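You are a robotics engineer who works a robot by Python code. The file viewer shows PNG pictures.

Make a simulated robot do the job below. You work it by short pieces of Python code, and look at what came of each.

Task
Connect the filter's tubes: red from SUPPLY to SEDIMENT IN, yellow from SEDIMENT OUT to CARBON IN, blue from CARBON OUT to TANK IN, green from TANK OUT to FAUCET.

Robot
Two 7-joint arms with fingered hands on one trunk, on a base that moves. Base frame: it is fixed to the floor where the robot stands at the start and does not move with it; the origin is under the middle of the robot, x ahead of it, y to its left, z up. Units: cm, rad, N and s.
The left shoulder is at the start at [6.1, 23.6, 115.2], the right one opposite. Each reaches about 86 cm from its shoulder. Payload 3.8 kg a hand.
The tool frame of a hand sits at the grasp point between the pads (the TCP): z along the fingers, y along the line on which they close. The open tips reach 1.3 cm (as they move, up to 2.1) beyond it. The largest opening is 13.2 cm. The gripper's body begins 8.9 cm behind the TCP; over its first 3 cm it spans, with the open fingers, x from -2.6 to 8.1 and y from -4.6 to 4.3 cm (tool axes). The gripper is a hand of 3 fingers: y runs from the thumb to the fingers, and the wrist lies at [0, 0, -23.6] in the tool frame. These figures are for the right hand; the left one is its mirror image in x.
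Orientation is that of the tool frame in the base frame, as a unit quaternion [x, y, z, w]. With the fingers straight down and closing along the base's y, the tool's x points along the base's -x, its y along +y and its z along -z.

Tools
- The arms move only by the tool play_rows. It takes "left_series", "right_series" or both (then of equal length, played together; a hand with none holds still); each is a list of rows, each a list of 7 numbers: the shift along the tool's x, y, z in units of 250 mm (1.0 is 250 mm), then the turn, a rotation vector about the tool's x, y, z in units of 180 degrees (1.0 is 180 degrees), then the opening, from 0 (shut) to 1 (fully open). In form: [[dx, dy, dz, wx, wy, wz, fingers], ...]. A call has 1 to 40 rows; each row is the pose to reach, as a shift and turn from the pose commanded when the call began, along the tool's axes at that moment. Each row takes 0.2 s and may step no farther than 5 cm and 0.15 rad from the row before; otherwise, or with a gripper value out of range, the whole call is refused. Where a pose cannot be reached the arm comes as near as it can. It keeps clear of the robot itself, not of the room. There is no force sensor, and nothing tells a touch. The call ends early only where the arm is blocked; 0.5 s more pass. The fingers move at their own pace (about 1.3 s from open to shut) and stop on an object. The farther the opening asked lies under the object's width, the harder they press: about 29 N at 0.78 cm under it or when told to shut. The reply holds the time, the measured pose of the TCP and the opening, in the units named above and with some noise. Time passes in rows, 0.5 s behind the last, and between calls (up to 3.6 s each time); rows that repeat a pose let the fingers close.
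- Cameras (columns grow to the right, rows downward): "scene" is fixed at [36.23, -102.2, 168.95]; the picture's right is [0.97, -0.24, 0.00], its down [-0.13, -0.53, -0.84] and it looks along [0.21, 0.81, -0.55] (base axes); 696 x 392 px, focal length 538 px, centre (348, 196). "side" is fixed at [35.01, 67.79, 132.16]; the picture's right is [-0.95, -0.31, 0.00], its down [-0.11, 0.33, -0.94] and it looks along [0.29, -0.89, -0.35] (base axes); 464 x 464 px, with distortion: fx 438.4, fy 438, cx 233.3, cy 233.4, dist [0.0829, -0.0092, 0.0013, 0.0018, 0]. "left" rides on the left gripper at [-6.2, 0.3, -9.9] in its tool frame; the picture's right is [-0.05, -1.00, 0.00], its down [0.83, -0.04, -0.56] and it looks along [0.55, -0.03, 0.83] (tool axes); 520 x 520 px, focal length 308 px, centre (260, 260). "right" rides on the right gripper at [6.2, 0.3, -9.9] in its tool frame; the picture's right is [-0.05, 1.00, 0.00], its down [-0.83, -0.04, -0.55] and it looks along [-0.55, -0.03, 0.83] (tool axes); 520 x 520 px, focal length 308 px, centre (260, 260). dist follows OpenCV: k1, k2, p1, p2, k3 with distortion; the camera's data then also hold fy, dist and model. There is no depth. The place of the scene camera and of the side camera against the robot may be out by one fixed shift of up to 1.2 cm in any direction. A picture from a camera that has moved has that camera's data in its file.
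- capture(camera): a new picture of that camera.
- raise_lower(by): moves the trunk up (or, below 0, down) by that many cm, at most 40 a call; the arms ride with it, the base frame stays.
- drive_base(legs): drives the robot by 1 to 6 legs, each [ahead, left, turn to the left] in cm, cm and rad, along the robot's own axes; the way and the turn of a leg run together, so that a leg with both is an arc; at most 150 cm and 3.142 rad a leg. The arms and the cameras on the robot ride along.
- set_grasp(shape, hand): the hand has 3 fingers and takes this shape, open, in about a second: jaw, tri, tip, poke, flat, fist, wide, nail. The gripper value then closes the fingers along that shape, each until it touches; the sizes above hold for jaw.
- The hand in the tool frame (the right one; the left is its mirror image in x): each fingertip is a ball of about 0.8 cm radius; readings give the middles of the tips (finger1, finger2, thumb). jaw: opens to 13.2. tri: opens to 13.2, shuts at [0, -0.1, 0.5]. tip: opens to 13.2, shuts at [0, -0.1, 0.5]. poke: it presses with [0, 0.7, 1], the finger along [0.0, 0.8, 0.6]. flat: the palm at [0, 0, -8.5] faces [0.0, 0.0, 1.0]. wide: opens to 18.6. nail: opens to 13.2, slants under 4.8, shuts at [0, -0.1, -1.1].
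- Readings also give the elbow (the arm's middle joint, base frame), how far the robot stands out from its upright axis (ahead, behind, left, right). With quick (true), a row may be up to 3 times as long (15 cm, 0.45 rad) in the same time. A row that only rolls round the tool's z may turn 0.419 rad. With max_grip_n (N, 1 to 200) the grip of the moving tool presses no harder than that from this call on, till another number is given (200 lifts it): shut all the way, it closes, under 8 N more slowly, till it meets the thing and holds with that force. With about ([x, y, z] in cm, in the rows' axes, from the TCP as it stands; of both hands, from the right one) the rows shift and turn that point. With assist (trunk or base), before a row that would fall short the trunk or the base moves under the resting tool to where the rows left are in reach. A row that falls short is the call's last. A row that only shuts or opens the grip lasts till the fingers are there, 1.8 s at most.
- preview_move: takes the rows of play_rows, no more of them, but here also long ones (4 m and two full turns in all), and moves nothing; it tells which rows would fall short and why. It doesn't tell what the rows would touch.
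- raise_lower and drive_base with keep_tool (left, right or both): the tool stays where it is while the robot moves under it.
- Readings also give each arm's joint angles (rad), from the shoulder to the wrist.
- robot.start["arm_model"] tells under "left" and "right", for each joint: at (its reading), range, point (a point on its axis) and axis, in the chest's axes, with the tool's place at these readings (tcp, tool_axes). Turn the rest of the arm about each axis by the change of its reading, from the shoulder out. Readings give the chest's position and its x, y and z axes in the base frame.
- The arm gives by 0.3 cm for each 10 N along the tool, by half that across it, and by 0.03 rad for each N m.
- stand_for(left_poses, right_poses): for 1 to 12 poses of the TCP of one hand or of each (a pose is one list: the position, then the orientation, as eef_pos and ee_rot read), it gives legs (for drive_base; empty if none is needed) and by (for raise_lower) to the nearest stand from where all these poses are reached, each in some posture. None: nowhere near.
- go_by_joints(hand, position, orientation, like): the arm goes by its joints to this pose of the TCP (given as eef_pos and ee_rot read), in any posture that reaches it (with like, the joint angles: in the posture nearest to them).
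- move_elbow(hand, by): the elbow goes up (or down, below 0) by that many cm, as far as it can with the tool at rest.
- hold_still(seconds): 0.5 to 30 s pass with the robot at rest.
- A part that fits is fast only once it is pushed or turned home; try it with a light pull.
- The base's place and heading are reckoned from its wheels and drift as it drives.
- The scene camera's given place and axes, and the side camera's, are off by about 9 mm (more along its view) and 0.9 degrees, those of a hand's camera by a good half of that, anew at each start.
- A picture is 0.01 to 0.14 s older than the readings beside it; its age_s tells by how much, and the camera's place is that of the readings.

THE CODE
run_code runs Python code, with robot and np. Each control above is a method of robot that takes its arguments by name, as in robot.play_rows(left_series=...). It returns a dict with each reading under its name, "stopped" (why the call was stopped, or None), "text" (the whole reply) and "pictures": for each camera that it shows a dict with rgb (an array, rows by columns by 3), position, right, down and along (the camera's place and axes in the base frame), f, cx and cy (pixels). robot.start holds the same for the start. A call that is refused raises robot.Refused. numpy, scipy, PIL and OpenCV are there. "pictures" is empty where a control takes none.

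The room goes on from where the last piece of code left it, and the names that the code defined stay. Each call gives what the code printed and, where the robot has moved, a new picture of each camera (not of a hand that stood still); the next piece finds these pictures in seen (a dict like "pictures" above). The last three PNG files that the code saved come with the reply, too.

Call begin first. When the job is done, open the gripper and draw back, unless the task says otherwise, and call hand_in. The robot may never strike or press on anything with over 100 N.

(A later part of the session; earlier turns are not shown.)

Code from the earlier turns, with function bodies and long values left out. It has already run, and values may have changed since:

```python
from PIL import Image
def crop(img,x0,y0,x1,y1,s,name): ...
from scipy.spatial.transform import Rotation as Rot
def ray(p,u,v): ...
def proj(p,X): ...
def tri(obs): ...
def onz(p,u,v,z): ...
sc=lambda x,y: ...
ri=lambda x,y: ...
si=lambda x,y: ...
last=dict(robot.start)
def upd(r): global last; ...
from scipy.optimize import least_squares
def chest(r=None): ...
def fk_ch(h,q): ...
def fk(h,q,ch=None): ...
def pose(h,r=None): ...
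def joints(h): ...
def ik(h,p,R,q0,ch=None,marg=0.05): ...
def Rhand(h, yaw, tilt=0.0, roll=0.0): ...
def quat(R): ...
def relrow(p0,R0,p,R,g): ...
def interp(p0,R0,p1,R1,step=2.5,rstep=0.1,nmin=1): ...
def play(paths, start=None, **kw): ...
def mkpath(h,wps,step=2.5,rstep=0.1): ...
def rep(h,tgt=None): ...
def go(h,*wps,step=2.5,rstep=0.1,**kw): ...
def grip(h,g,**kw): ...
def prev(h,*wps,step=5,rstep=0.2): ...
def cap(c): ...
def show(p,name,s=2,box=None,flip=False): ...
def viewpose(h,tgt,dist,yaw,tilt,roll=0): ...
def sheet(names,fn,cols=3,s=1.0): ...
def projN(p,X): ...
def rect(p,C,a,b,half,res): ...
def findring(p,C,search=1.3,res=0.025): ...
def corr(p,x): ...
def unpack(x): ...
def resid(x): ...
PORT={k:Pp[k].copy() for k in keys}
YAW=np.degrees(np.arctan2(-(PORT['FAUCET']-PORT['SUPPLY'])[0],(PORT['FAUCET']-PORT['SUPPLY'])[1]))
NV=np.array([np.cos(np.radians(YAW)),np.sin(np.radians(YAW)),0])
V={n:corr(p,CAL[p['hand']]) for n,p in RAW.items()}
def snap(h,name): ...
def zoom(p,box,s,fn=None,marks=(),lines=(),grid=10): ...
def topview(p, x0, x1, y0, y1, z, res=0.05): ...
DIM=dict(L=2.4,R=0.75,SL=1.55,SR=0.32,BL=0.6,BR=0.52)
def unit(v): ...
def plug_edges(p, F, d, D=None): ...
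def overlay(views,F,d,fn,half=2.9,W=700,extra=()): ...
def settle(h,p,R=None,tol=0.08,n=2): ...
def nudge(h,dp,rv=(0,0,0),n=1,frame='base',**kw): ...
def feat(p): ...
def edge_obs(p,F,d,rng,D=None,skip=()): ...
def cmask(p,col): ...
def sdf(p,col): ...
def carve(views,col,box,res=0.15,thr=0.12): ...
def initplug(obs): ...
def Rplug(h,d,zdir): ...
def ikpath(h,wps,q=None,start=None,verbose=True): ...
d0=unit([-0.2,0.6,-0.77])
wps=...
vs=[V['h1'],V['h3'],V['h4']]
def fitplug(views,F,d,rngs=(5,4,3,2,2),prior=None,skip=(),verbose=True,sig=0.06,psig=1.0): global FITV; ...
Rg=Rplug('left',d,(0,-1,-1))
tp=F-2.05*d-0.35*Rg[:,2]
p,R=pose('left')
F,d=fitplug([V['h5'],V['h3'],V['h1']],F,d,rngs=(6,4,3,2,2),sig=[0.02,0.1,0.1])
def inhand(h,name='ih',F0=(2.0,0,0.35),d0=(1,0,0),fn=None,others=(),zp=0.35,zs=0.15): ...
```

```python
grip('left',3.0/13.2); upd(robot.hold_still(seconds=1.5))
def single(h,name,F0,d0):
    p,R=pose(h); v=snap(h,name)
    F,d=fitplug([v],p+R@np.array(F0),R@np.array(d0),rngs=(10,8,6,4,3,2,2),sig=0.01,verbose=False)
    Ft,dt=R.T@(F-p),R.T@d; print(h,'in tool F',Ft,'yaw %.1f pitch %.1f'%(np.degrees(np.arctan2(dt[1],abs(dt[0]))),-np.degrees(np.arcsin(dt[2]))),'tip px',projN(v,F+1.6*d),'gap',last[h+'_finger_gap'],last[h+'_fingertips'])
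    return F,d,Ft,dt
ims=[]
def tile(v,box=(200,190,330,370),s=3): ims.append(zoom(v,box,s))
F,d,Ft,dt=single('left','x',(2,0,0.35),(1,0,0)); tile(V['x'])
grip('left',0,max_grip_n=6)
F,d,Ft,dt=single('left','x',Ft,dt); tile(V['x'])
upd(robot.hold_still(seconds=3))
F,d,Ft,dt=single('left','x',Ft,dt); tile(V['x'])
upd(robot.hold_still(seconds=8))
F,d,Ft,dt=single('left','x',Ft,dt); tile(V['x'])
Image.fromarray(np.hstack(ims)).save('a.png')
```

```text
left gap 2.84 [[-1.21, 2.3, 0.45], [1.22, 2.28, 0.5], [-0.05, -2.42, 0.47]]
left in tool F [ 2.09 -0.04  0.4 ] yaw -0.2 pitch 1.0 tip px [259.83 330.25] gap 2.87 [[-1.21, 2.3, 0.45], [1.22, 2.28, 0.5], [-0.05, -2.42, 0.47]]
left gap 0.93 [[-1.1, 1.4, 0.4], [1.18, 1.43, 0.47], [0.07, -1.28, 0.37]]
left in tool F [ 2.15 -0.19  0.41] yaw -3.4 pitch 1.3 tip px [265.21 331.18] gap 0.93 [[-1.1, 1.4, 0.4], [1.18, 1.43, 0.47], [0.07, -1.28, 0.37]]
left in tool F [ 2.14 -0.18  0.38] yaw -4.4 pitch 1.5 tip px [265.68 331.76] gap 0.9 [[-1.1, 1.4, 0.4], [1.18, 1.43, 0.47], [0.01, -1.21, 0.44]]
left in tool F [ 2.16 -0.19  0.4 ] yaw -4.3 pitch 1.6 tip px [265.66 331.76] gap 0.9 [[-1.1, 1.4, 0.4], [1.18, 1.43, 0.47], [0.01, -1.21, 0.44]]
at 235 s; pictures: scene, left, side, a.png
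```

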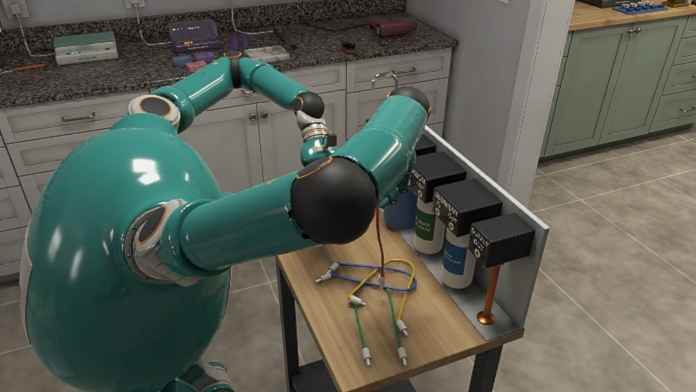

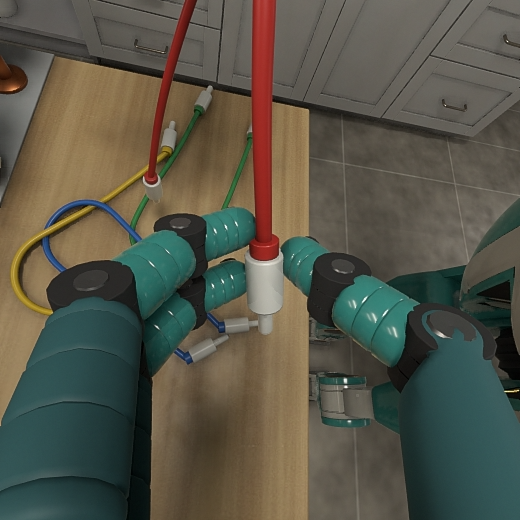

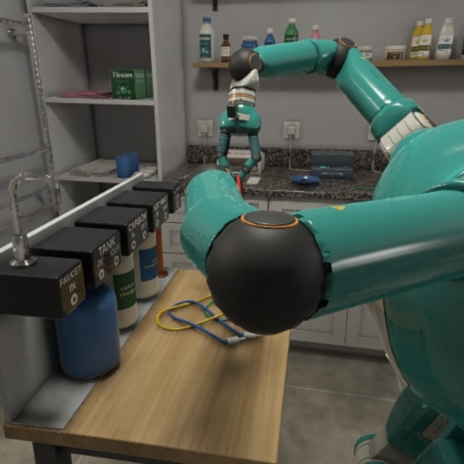

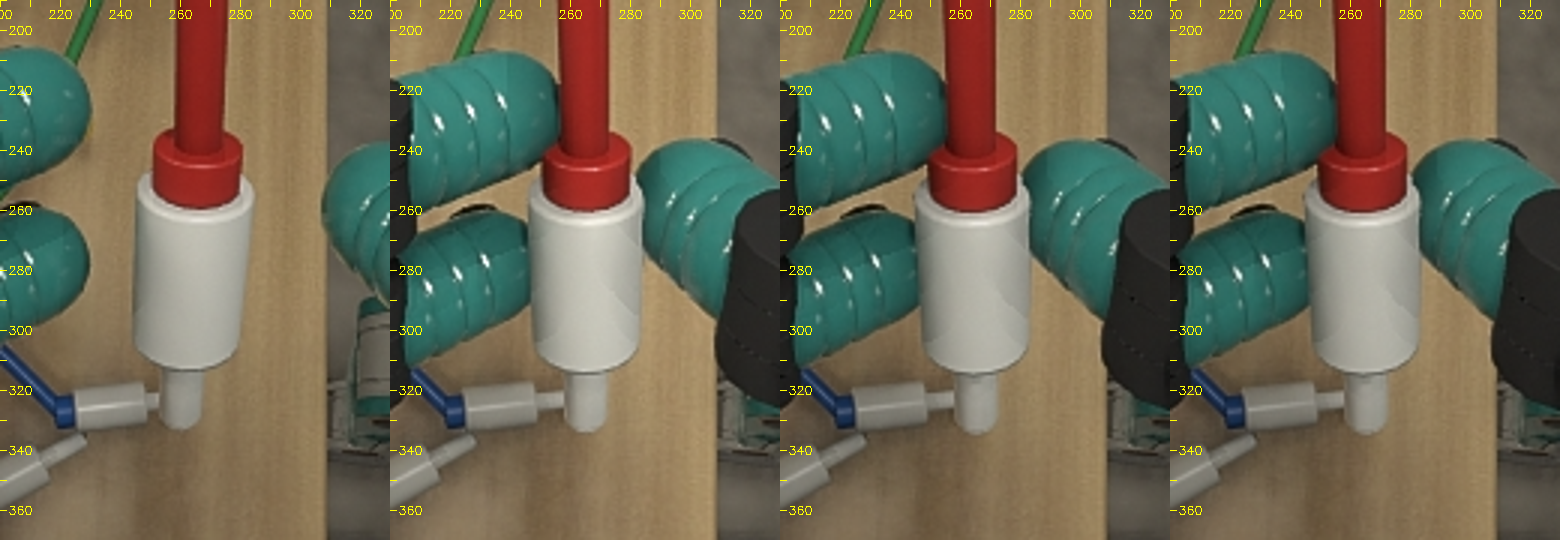

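```python
ims=[]
for f in [9,12,15]:
    grip('left',0,max_grip_n=f); upd(robot.hold_still(seconds=2))
    F,d,Ft,dt=single('left','x',Ft,dt); tile(V['x'])
    if abs(Ft[2]-0.4)>0.3 or last['left_finger_gap']<0.5: break
Image.fromarray(np.hstack(ims)).save('a.png')
```

```text
left gap 0.96 [[-1.1, 1.4, 0.4], [1.18, 1.43, 0.47], [0.01, -1.21, 0.44]]
left in tool F [ 2.17 -0.21  0.38] yaw -4.5 pitch 1.3 tip px [266.19 332.08] gap 0.93 [[-1.1, 1.4, 0.4], [1.18, 1.43, 0.47], [0.01, -1.21, 0.44]]
left gap 0.86 [[-1.28, 1.21, 0.53], [1.18, 1.43, 0.47], [0.01, -1.21, 0.44]]
left in tool F [ 2.3  -0.21  0.55] yaw -5.0 pitch 1.2 tip px [266.35 331.39] gap 0.89 [[-1.28, 1.21, 0.53], [1.18, 1.43, 0.47], [0.01, -1.21, 0.44]]
left gap 0.88 [[-1.28, 1.21, 0.53], [1.24, 1.37, 0.57], [0.04, -1.11, 0.36]]
left in tool F [ 2.13 -0.2   0.33] yaw -5.1 pitch 0.2 tip px [266.52 331.85] gap 0.88 [[-1.28, 1.21, 0.53], [1.24, 1.37, 0.57], [0.04, -1.11, 0.36]]
at 243 s; pictures: scene, side, a.png
```

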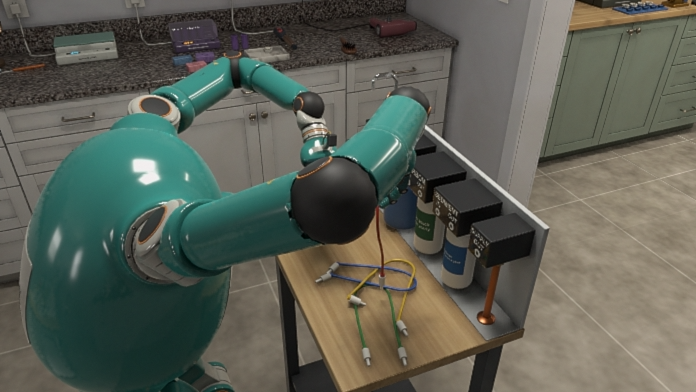

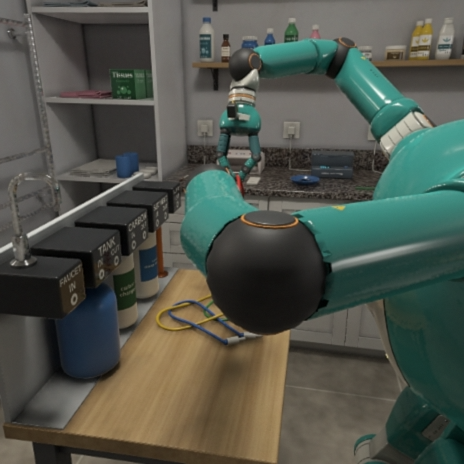

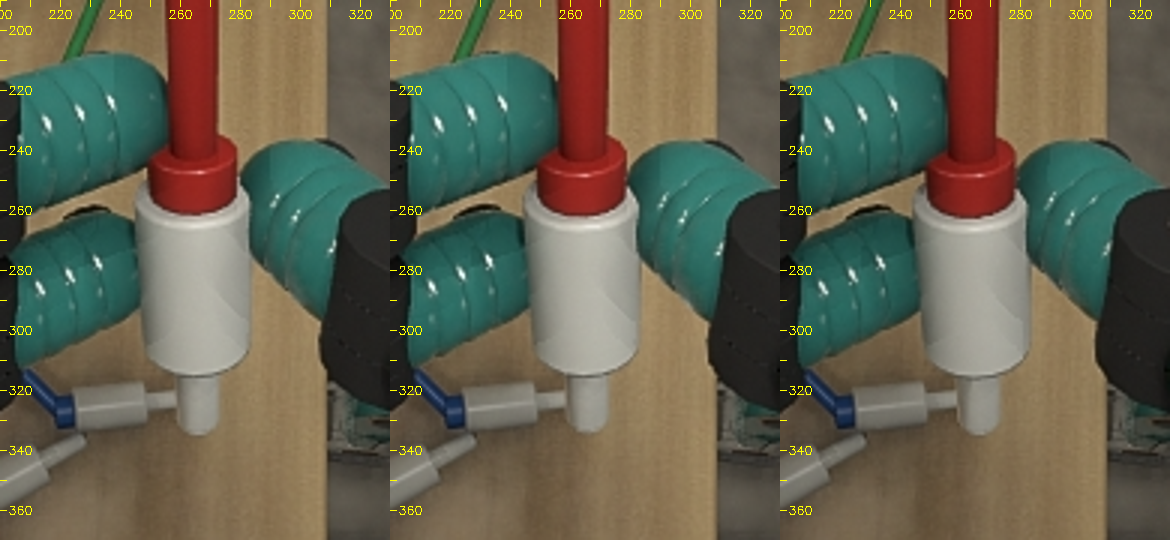

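```python
def go2(wl,wr,step=2.0,rstep=0.08,**kw):
    pl,Rl=pose('left'); pr,Rr=pose('right')
    tl=(np.array(wl[0],float),wl[1] if wl[1] is not None else Rl); tr=(np.array(wr[0],float),wr[1] if wr[1] is not None else Rr)
    n=max(len(interp(pl,Rl,*tl,step,rstep)),len(interp(pr,Rr,*tr,step,rstep)))
    r=play({'left':interp(pl,Rl,*tl,step,rstep,n),'right':interp(pr,Rr,*tr,step,rstep,n)},**kw); rep('left',tl); rep('right',tr); return r
grip('left',0,max_grip_n=12)
dlt=np.array([2,3,17.])
ikpath('left',[(pose('left')[0]+dlt,pose('left')[1])]); ikpath('right',[(pose('right')[0]+dlt,pose('right')[1])])
go2((pose('left')[0]+dlt,None),(pose('right')[0]+dlt,None),step=1.5)
grip('right',0.35); 
go('right',(pose('right')[0]+[0,-8,3],None))
upd(robot.hold_still(seconds=2))
F,d,Ft,dt=single('left','x',Ft,dt)
```

```text
left gap 0.87 [[-1.28, 1.21, 0.53], [1.24, 1.37, 0.57], [-0.01, -1.21, 0.45]]
  ik [ 59.65  -2.97 118.63] q [ 1.82  1.26 -0.96  1.92  2.38 -1.08  1.19] e 0.00 worst 0.00 elbow [ 41.74  38.04 123.71] wrist [ 59.09  15.61 133.23]
  ik [ 65.8  -17.05 127.95] q [ 2.73  1.19 -1.87  1.44  2.57 -1.56  0.85] e 0.00 worst 0.00 elbow [ 47.59 -46.69 139.98] wrist [ 66.65 -25.87 149.86]
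left p=[ 59.67  -3.05 118.61] gap=0.88 q=[ 1.85  1.27 -0.99  1.92  2.39 -1.07  1.19] elb=[41.61, 38.29, 124.02] err=[ 0.02 -0.08 -0.02] rerr=[ 0.02 -0.07  0.22]
right p=[ 65.92 -16.94 128.13] gap=0.02 q=[ 2.6   1.2  -1.63  1.44  2.47 -1.63  0.94] elb=[49.83, -47.22, 137.51] err=[0.12 0.11 0.18] rerr=[-0.01  0.13  0.19]
right gap 4.73 [[1.23, 3.16, 0.51], [-1.25, 3.22, 0.54], [-0.03, -3.25, 0.36]]
right p=[ 66.03 -24.86 131.02] gap=4.75 q=[ 2.62  1.32 -1.62  1.35  2.46 -1.8   0.83] elb=[47.86, -50.2, 136.99] err=[ 0.1   0.08 -0.07] rerr=[ 0.08 -0.08 -0.02]
left in tool F [ 2.14 -0.28  0.33] yaw -6.4 pitch 1.0 tip px [268.15 332.9 ] gap 0.89 [[-1.28, 1.21, 0.53], [1.24, 1.37, 0.57], [0.01, -1.11, 0.43]]
at 252 s; pictures: scene, right, left, side
```

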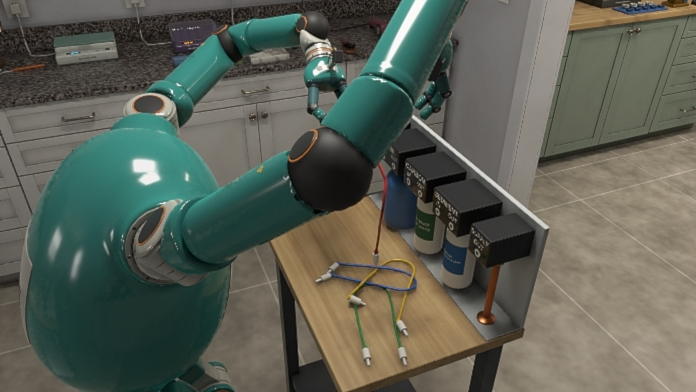

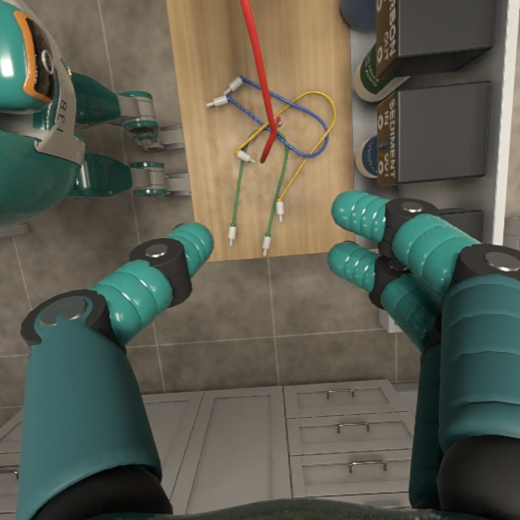

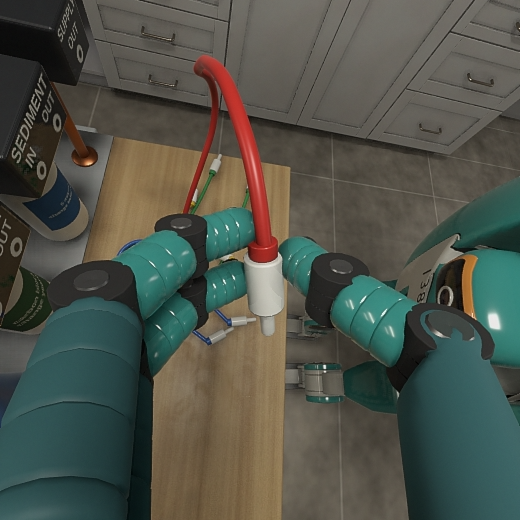

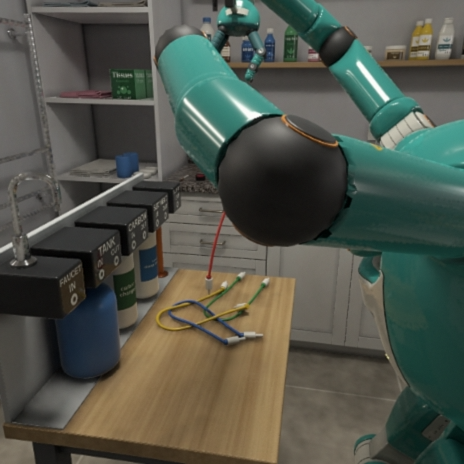

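```python
wr=[([62,-36,122],Rhand('right',-10,0)),([66,-38,108],Rhand('right',70,35))]
q,w=ikpath('right',wr)
Rins=Rhand('left',YAW,0,-22)
wl=[([68,-4,119],Rins)]
q2,w2=ikpath('left',wl)
if w<0.5 and w2<0.5:
    grip('right',1.0)
    go('right',*wr,rstep=0.12)
    go('left',*wl,step=1.0,rstep=0.06)
    upd(robot.hold_still(seconds=1))
    F,d,Ft,dt=single('left','x',Ft,dt)
```

```text
ik [ 62. -36. 122.] q [ 2.54  1.57 -1.58  1.77  2.18 -1.96 -0.44] e 0.00 worst 0.00 elbow [ 44.52 -56.63 132.85] wrist [ 62.   -36.   145.63]
  ik [ 66. -38. 108.] q [ 2.27  2.02 -1.81  2.01  2.25 -1.17 -2.3 ] e 0.00 worst 0.00 elbow [ 34.78 -64.1  124.36] wrist [ 61.37 -50.74 127.35]
  ik [ 68.  -4. 119.] q [ 2.07  0.81 -0.98  1.4   1.98 -1.67 -0.38] e 0.00 worst 0.00 elbow [ 50.36  25.65 127.13] wrist [ 66.77   4.77 140.91]
right gap 13.14 [[1.19, 7.36, 0.47], [-1.19, 7.4, 0.43], [0.04, -7.62, 0.39]]
right p=[ 65.91 -38.21 107.97] gap=13.14 q=[ 2.09  2.03 -1.64  2.02  2.28 -1.15 -2.33] elb=[34.29, -64.14, 124.73] err=[-0.09 -0.21 -0.03] rerr=[ 0.29 -0.38  0.17]
left p=[ 67.95  -3.91 118.86] gap=0.9 q=[ 2.06  0.81 -0.96  1.4   1.97 -1.69 -0.36] elb=[50.69, 25.61, 126.54] err=[-0.05  0.09 -0.14] rerr=[0.12 0.35 0.4 ]
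left in tool F [-0.76  0.1  -3.39] yaw -11.5 pitch -12.3 tip px [284.21 342.63] gap 0.9 [[-1.28, 1.21, 0.53], [1.24, 1.37, 0.57], [0.01, -1.11, 0.43]]
at 267 s; pictures: scene, right, left, side
```

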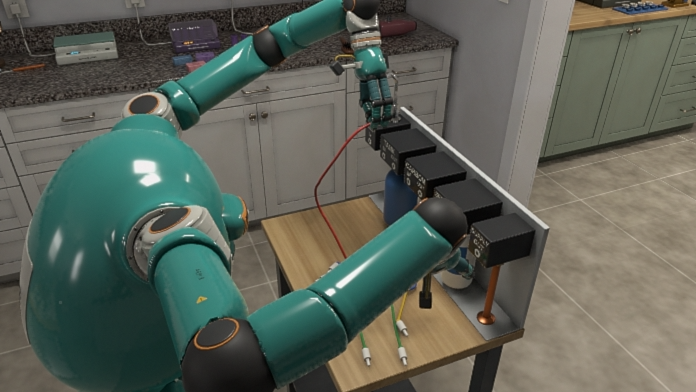

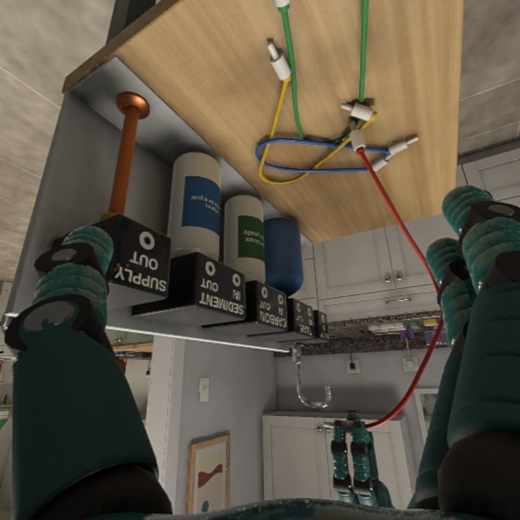

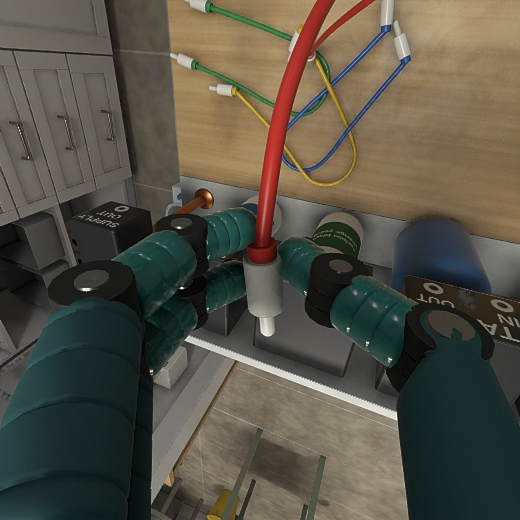

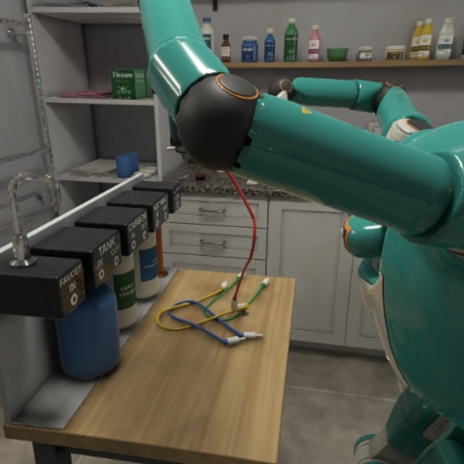

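```python
Ft=np.array([2.14,-0.28,0.36]); dt=unit([1,-0.11,-0.01])
def pose_for(h,Ftool,dtool,tip,R0,axis=None):
    axis=NV if axis is None else axis
    dw=R0@dtool; c=np.cross(dw,axis); R=Rot.from_rotvec(unit(c)*np.arcsin(np.linalg.norm(c))).as_matrix()@R0 if np.linalg.norm(c)>1e-6 else R0
    return np.array(tip)-R@(Ftool+DIM['SL']*dtool),R
pi_,Ri=pose_for('left',Ft,dt,PORT['SED IN']-1.5*NV,Rins)
wl=[([69,15,119],Rins),([69,14,110],Rins),([69,0,104],Ri),(pi_-3*NV,Ri),(pi_,Ri)]
q,w=ikpath('left',wl)
go('left',*wl[:2],step=1.2)
snap('right','o'); show(V['o'],'a.png',1.5)
go('left',*wl[2:4],step=1.0)
print(last['left_finger_gap'])
```

```text
ik [ 69.  15. 119.] q [ 1.93  1.13 -0.89  1.32  2.01 -1.85 -0.74] e 0.00 worst 0.00 elbow [ 44.98  34.78 124.97] wrist [ 67.77  23.77 140.92]
  ik [ 69.  14. 110.] q [ 1.74  1.18 -0.91  1.53  1.97 -1.66 -0.72] e 0.00 worst 0.00 elbow [ 43.99  37.05 120.72] wrist [ 67.77  22.77 131.92]
  ik [ 69.   0. 104.] q [ 1.75  0.91 -1.    1.64  1.82 -1.49 -0.55] e 0.00 worst 0.00 elbow [ 49.63  31.07 118.09] wrist [ 68.01   8.79 125.92]
  ik [ 71.36 -14.28 100.9 ] q [ 1.85  0.53 -1.1   1.38  1.71 -1.4  -0.44] e 0.00 worst 0.00 elbow [ 54.54  19.29 117.31] wrist [ 70.37  -5.48 122.82]
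  ik [ 74.34 -13.86 100.9 ] q [ 1.87  0.48 -1.1   1.22  1.72 -1.41 -0.55] e 0.00 worst 0.00 elbow [ 54.79  17.76 117.39] wrist [ 73.34  -5.07 122.82]
left p=[ 69.21  14.06 110.04] gap=0.41 q=[ 1.74  1.17 -0.91  1.51  1.96 -1.66 -0.73] elb=[44.08, 36.82, 120.87] err=[0.21 0.06 0.04] rerr=[-0.09  0.13 -0.03]
left p=[ 71.27 -14.42 100.89] gap=0.01 q=[ 1.83  0.52 -1.09  1.38  1.68 -1.4  -0.44] elb=[54.45, 19.09, 116.94] err=[-0.09 -0.14 -0.01] rerr=[-0.05 -0.22  0.23]
0.01
at 279 s; pictures: scene, left, side, a.png
```

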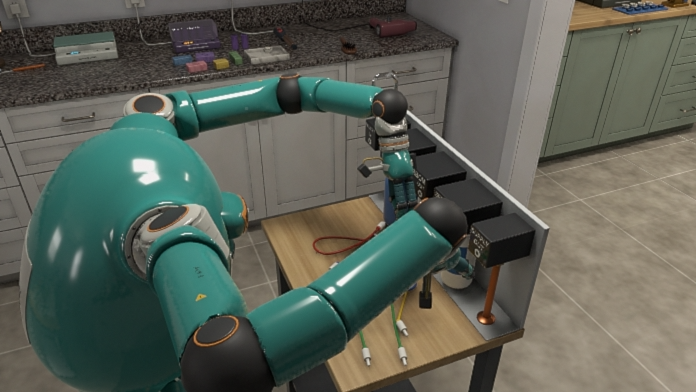

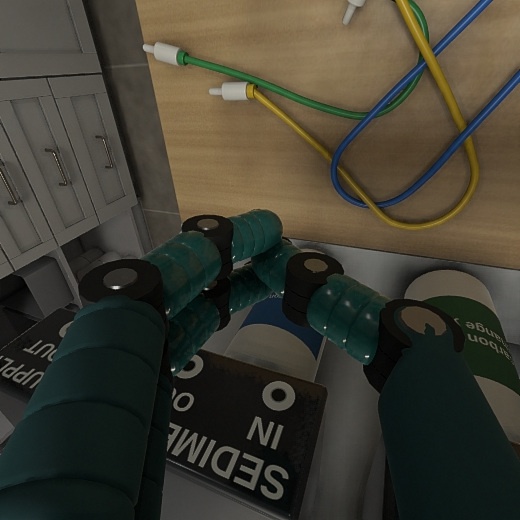

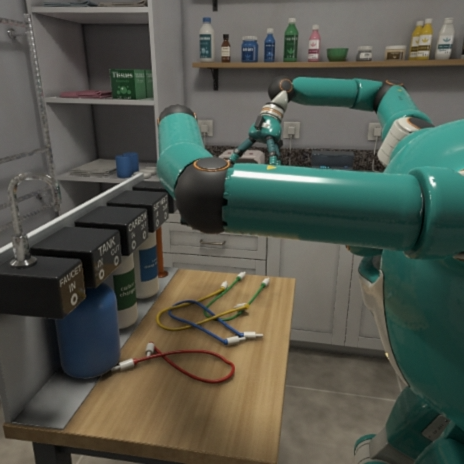

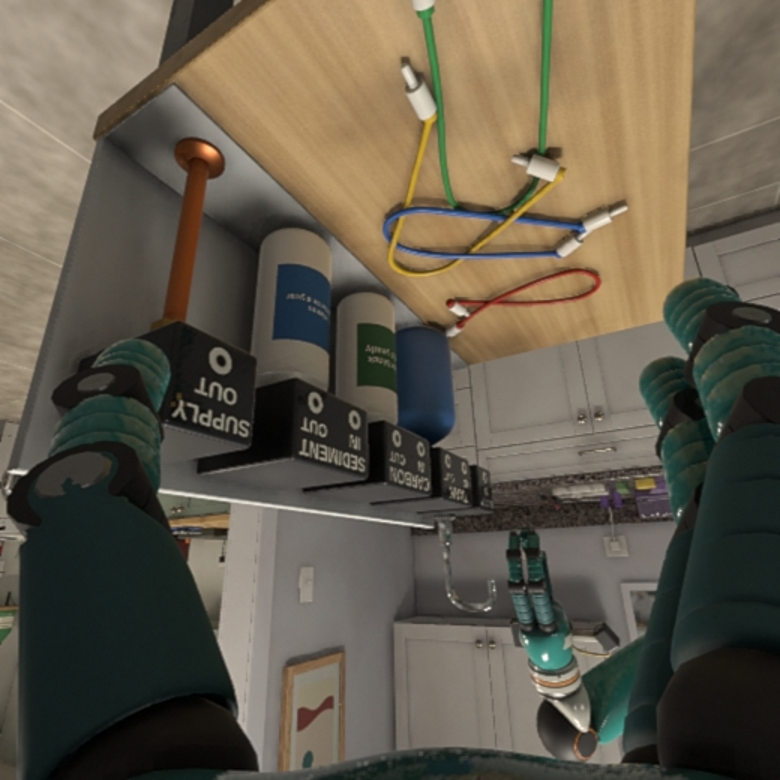

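```python
grip('left',1.0)
go('left',([62,0,104],Rhand('left',YAW,0,-10)),([59,11,100],Rhand('left',YAW)))
v=snap('left','t1'); 
go('left',([63,8,94],Rhand('left',YAW+25)))
v=snap('left','t2'); show(v,'a.png',2)
Image.fromarray(topview(V['t1'],45,82,-12,28,80.7,0.04)).save('b.png')
```

```text
left gap 13.18 [[-1.18, 7.46, 0.51], [1.15, 7.41, 0.52], [0.03, -7.62, 0.36]]
left p=[ 59.04  11.09 100.14] gap=13.15 q=[ 1.72  1.16 -1.1   2.04  1.75 -1.67 -0.29] elb=[43.98, 36.85, 120.23] err=[0.04 0.09 0.14] rerr=[ 0.24 -0.1  -0.38]
left p=[63.23  8.   93.88] gap=13.15 q=[ 1.68  1.   -1.22  1.9   1.62 -1.57  0.13] elb=[47.46, 33.67, 117.43] err=[ 0.23  0.   -0.12] rerr=[0.08 0.14 0.04]
at 285 s; pictures: scene, left, side, a.png, b.png
```

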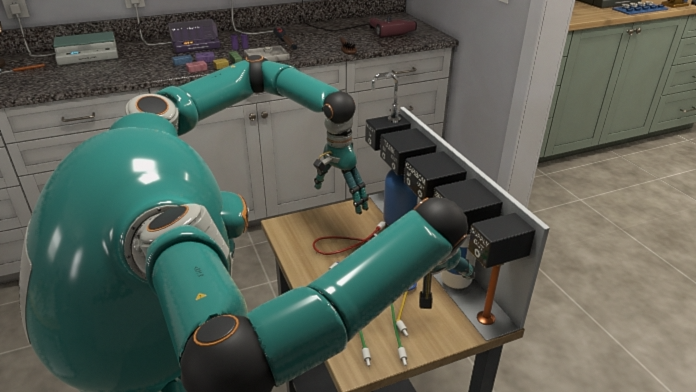

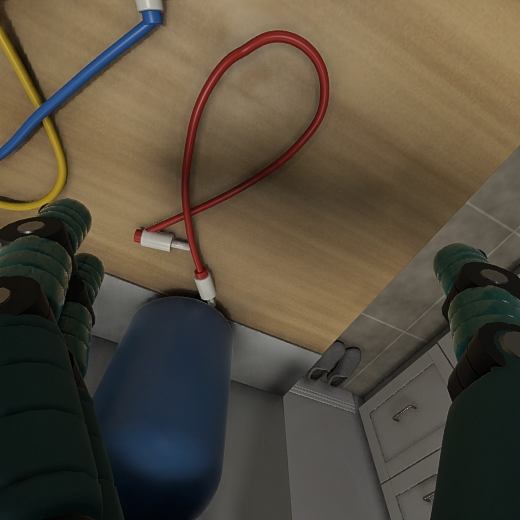

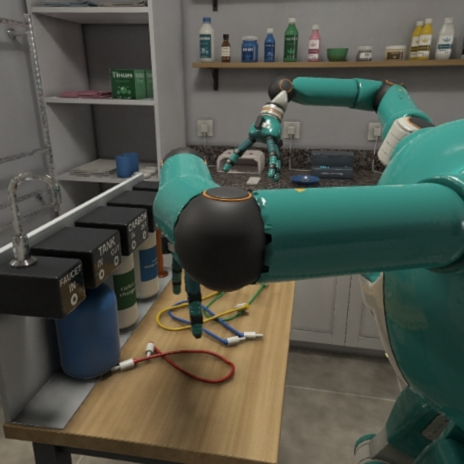

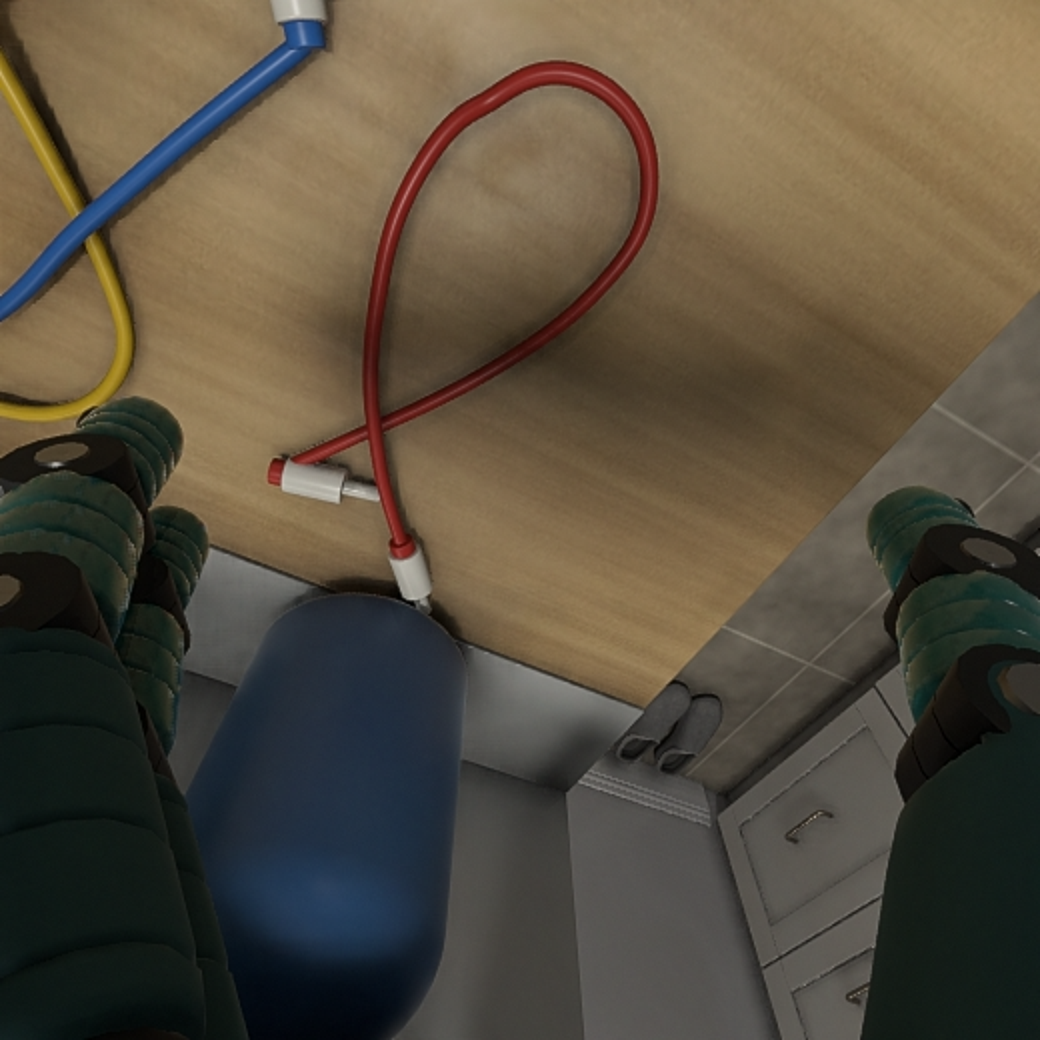

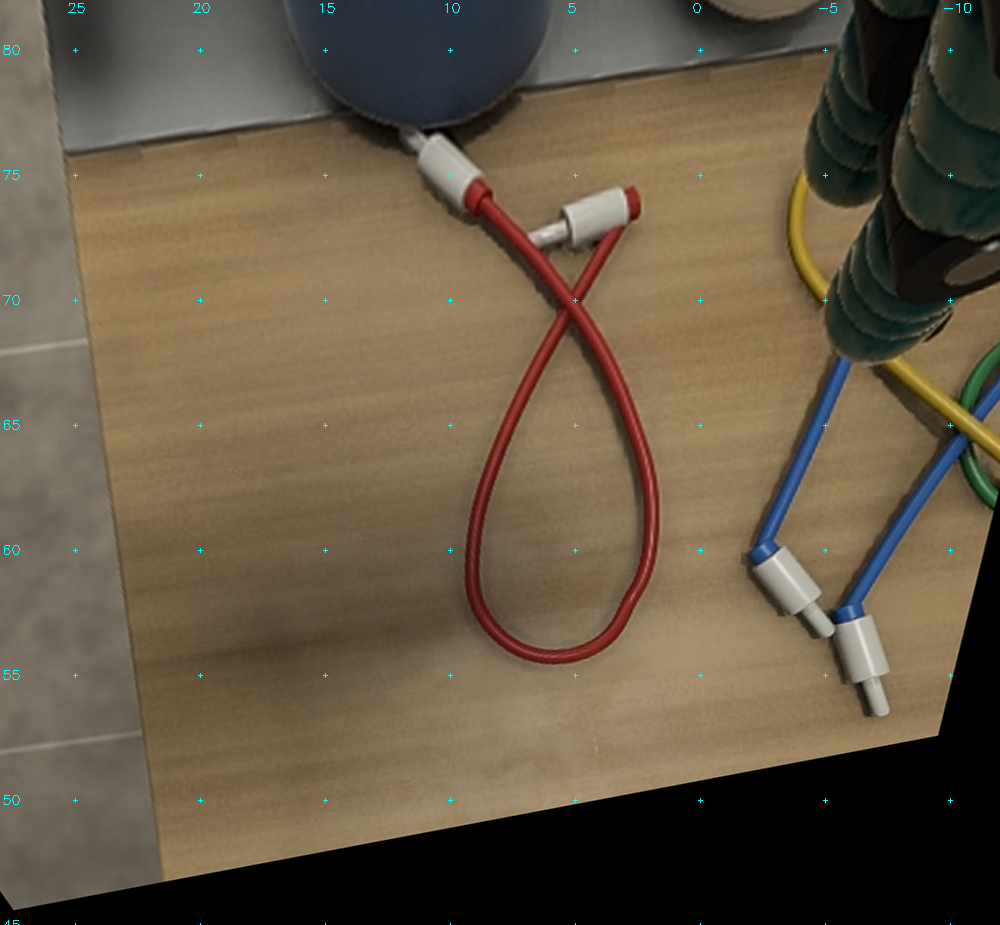

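```python
C=carve([V['t1'],V['t2']],'red',[54,70,0,11,79.8,83],thr=0.15)
print(C[np.argsort(np.arctan2(C[:,1]-5.5,62-C[:,0]))])
upd(robot.set_grasp(shape='nail',hand='left')); grip('left',1.9/13.2)
Rg=Rhand('left',-12)
go('left',([61.5,8.8,86],Rg),([61.5,8.8,82.5],Rg),step=1.5)
v=snap('left','g'); zoom(v,(130,130,390,390),3,'a.png',marks=[projN(v,[61.5,8.8,80.3])]);
```

```text
[[68.99  5.26 82.49]
 [69.72  5.11 80.42]
 [69.19  5.11 81.4 ]
 [68.98  4.41 80.13]
 [67.95  4.05 80.84]
 [67.4   3.99 81.65]
 [67.42  3.53 80.03]
 [66.61  3.34 80.7 ]
 [65.74  3.25 81.66]
 [65.64  2.75 80.03]
 [64.82  2.67 80.8 ]
 [63.73  2.49 81.49]
 [63.88  2.17 80.04]
 [62.86  2.07 80.67]
 [62.46  2.18 81.59]
 [61.35  1.84 80.1 ]
 [61.21  1.95 80.98]
 [60.17  1.92 80.32]
 [60.04  2.1  81.39]
 [58.96  2.25 80.62]
 [58.23  2.55 79.98]
 [58.21  2.68 81.46]
 [56.88  3.3  79.99]
 [56.91  3.37 81.09]
 [56.34  3.98 82.19]
 [56.12  4.2  80.28]
 [55.88  4.86 82.52]
 [55.84  4.93 81.43]
 [55.73  5.51 80.32]
 [55.8   6.57 81.54]
 [55.81  6.58 80.75]
 [56.41  7.77 80.53]
 [57.77  8.82 80.16]
 [58.92  9.03 80.5 ]
 [59.84  9.09 79.96]
 [61.06  8.88 80.57]
 [61.62  8.86 79.97]
 [62.41  8.57 80.45]
 [63.29  8.38 79.97]
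 [63.95  8.01 80.56]
 [64.47  7.93 79.96]
 [65.38  7.36 80.8 ]
 [65.82  7.35 79.96]
 [66.69  6.79 80.61]
 [67.19  6.69 79.96]
 [68.22  6.14 79.96]
 [68.28  5.89 80.77]
 [69.73  5.63 81.83]]
left gap 1.86 [[-1.19, 1.57, -1.25], [1.21, 1.48, -1.15], [0.04, -1.81, -1.26]]
left p=[61.41  8.92 82.45] gap=1.82 q=[ 1.5   0.97 -1.33  1.92  1.41 -1.4  -0.63] elb=[46.74, 34.24, 111.39] err=[-0.09  0.12 -0.05] rerr=[0.14 0.22 0.41]
at 291 s; pictures: scene, left, side, a.png
```

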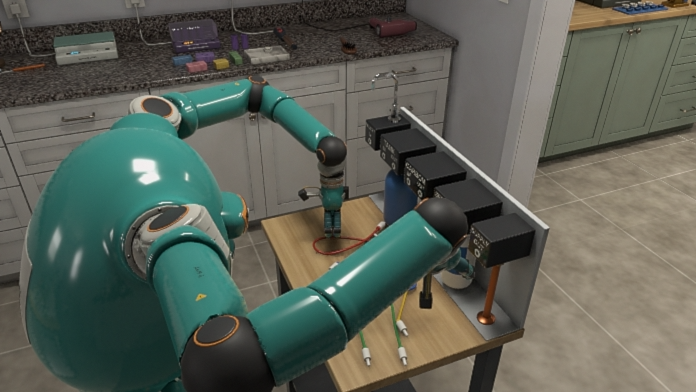

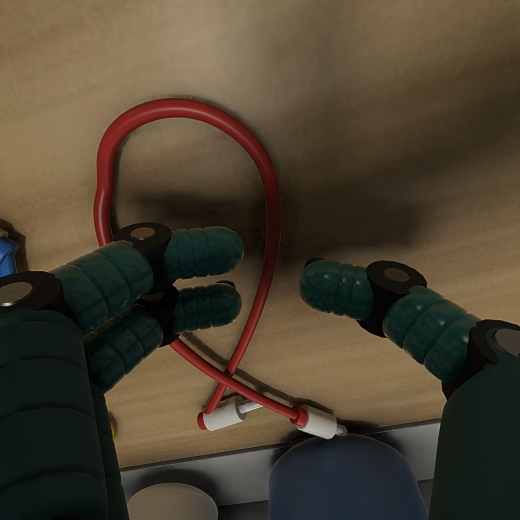

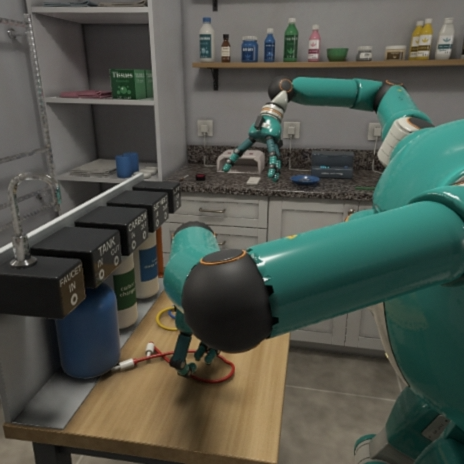

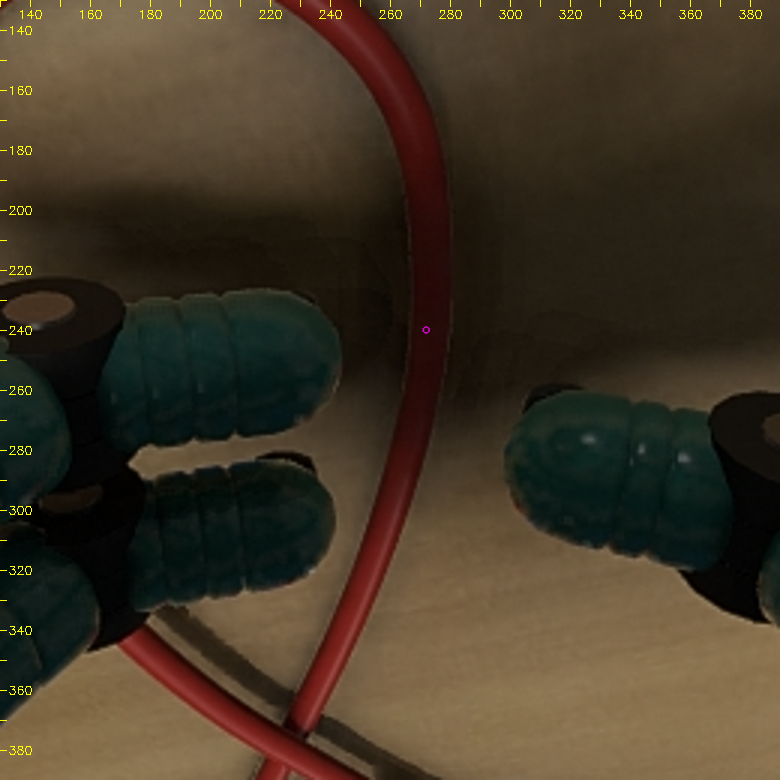

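```python
go('left',([61.5,8.8,80.3],Rg),step=0.8)
for i in range(3):
    nudge('left',[0,0,-0.25]); print(last['left_fingertips'])
grip('left',0,max_grip_n=5)
nudge('left',[0,0,3.2],n=4); print(last['left_fingertips'])
v=snap('left','g'); zoom(v,(130,130,390,390),3,'a.png');
```

```text
left p=[61.47  8.74 80.35] gap=1.82 q=[ 1.47  0.95 -1.35  1.9   1.36 -1.37 -0.64] elb=[46.66, 33.97, 110.49] err=[-0.03 -0.06  0.05] rerr=[-0.26 -0.32 -0.06]
left moved [ 0.09  0.17 -0.28] now [61.56  8.91 80.07] gap 1.82
[[-1.21, 1.65, -1.13], [1.24, 1.79, -1.17], [-0.03, -1.86, -1.19]]
left moved [-0.08 -0.25 -0.18] now [61.48  8.66 79.89] gap 1.82
[[-1.21, 1.65, -1.13], [1.24, 1.79, -1.17], [-0.03, -1.86, -1.19]]
left moved [ 0.03 -0.02 -0.14] now [61.51  8.64 79.75] gap 1.82
[[-1.21, 1.65, -1.13], [1.24, 1.79, -1.17], [-0.03, -1.86, -1.19]]
left gap 0.0 [[-1.17, 0.73, -1.0], [1.24, 0.69, -0.91], [0.06, -1.06, -1.12]]
left moved [0.07 0.23 3.04] now [61.55  8.86 82.87] gap 0.0
[[-1.23, 0.51, -0.95], [1.24, 0.69, -0.91], [0.06, -1.06, -1.12]]
at 297 s; pictures: scene, left, side, a.png
```

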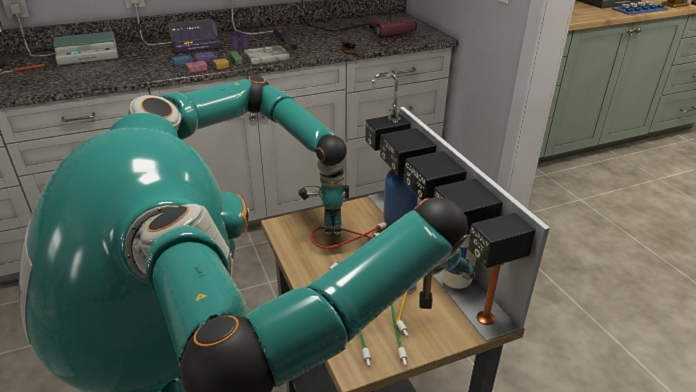

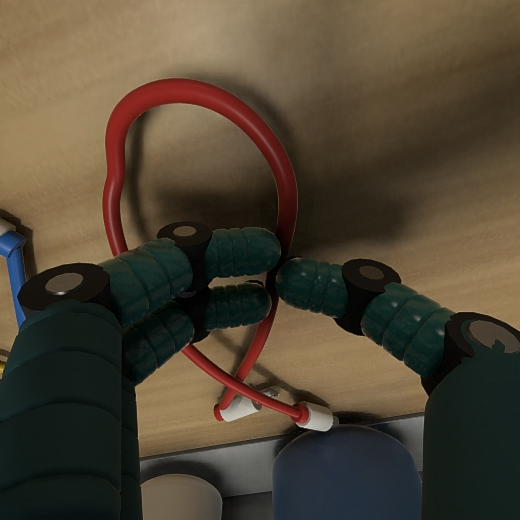

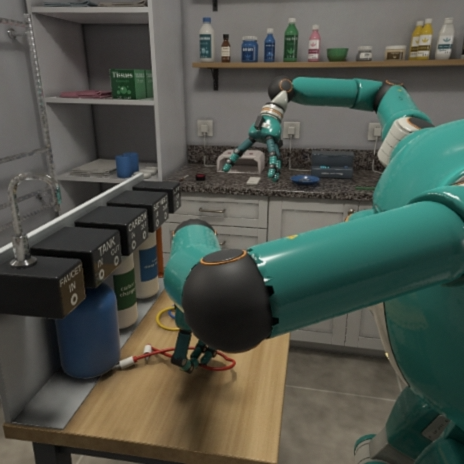

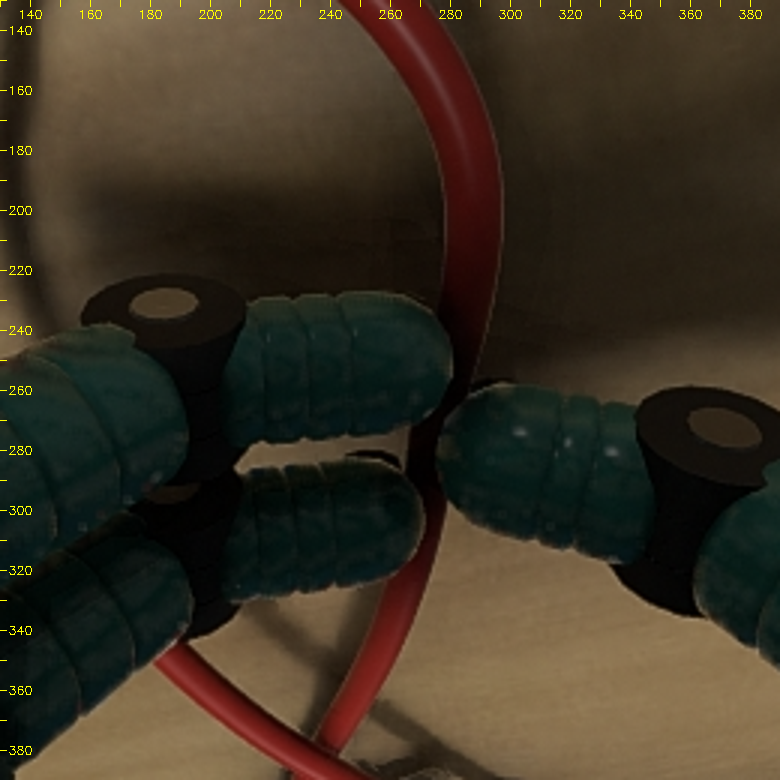

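```python
p,R=viewpose('right',[62,6,92],42,80,40); print(p)
q,w=ikpath('right',[(p,R)])
if w<0.5: go('right',(p,R))
go('left',([57,9,86],None),([57,10,97],None),step=0.8)
snap('right','o'); zoom(V['o'],(130,130,390,390),3.5,'a.png');
```

```text
[ 55.99 -22.57 100.15]
  ik [ 55.99 -22.57 100.15] q [ 2.71  1.82 -2.52  2.46  2.03 -0.6  -2.08] e 0.85 worst 0.85 elbow [ 39.4  -61.92 127.44] wrist [ 54.41 -37.71 118.32]
left p=[56.95  9.89 96.85] gap=0.0 q=[ 1.71  1.17 -1.17  2.15  1.71 -1.58 -0.55] elb=[43.96, 37.16, 119.76] err=[-0.05 -0.11 -0.15] rerr=[0. 0. 0.]
at 302 s; pictures: scene, left, side, a.png
```

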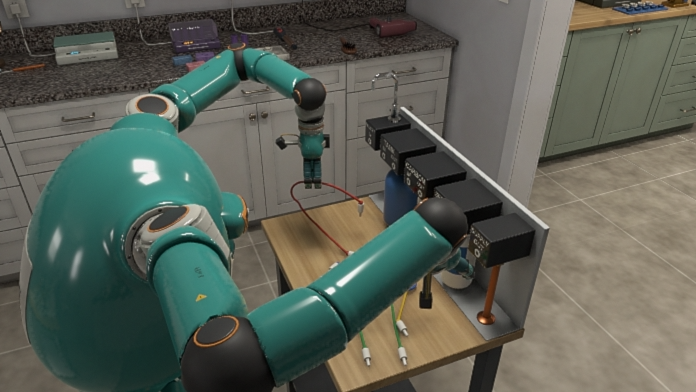

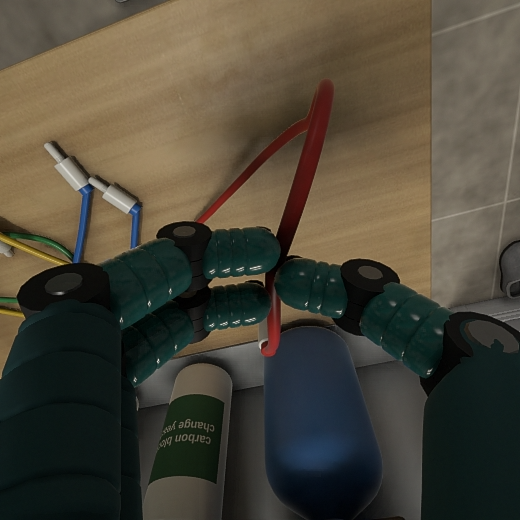

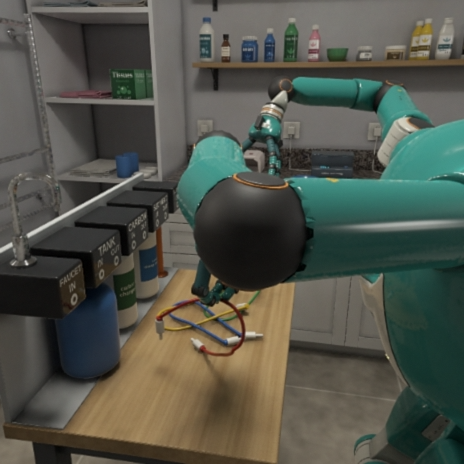

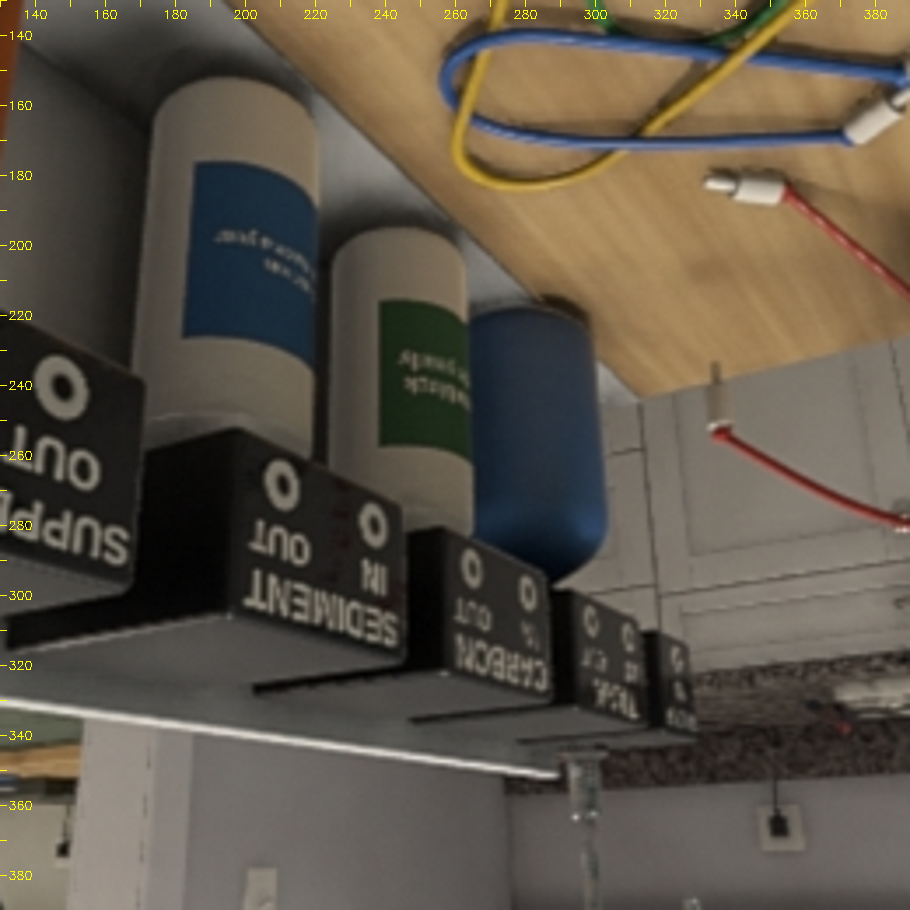

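```python
go('left',([59,10,110],Rhand('left',-30)),([60,8,113],Rhand('left',-65)),step=1.0,rstep=0.06)
upd(robot.hold_still(seconds=1.5))
snap('right','h1'); snap('left','h0')
zoom(V['h1'],(200,200,460,460),3,'a.png'); zoom(V['h0'],(160,240,360,440),4,'b.png');
```

```text
left p=[ 59.92   8.08 113.02] gap=0.0 q=[ 2.08  1.09 -1.15  1.81  2.01 -1.81 -1.59] elb=[44.91, 32.6, 128.4] err=[-0.08  0.08  0.02] rerr=[-0.35  0.09 -0.35]
at 309 s; pictures: scene, left, side, a.png, b.png
```

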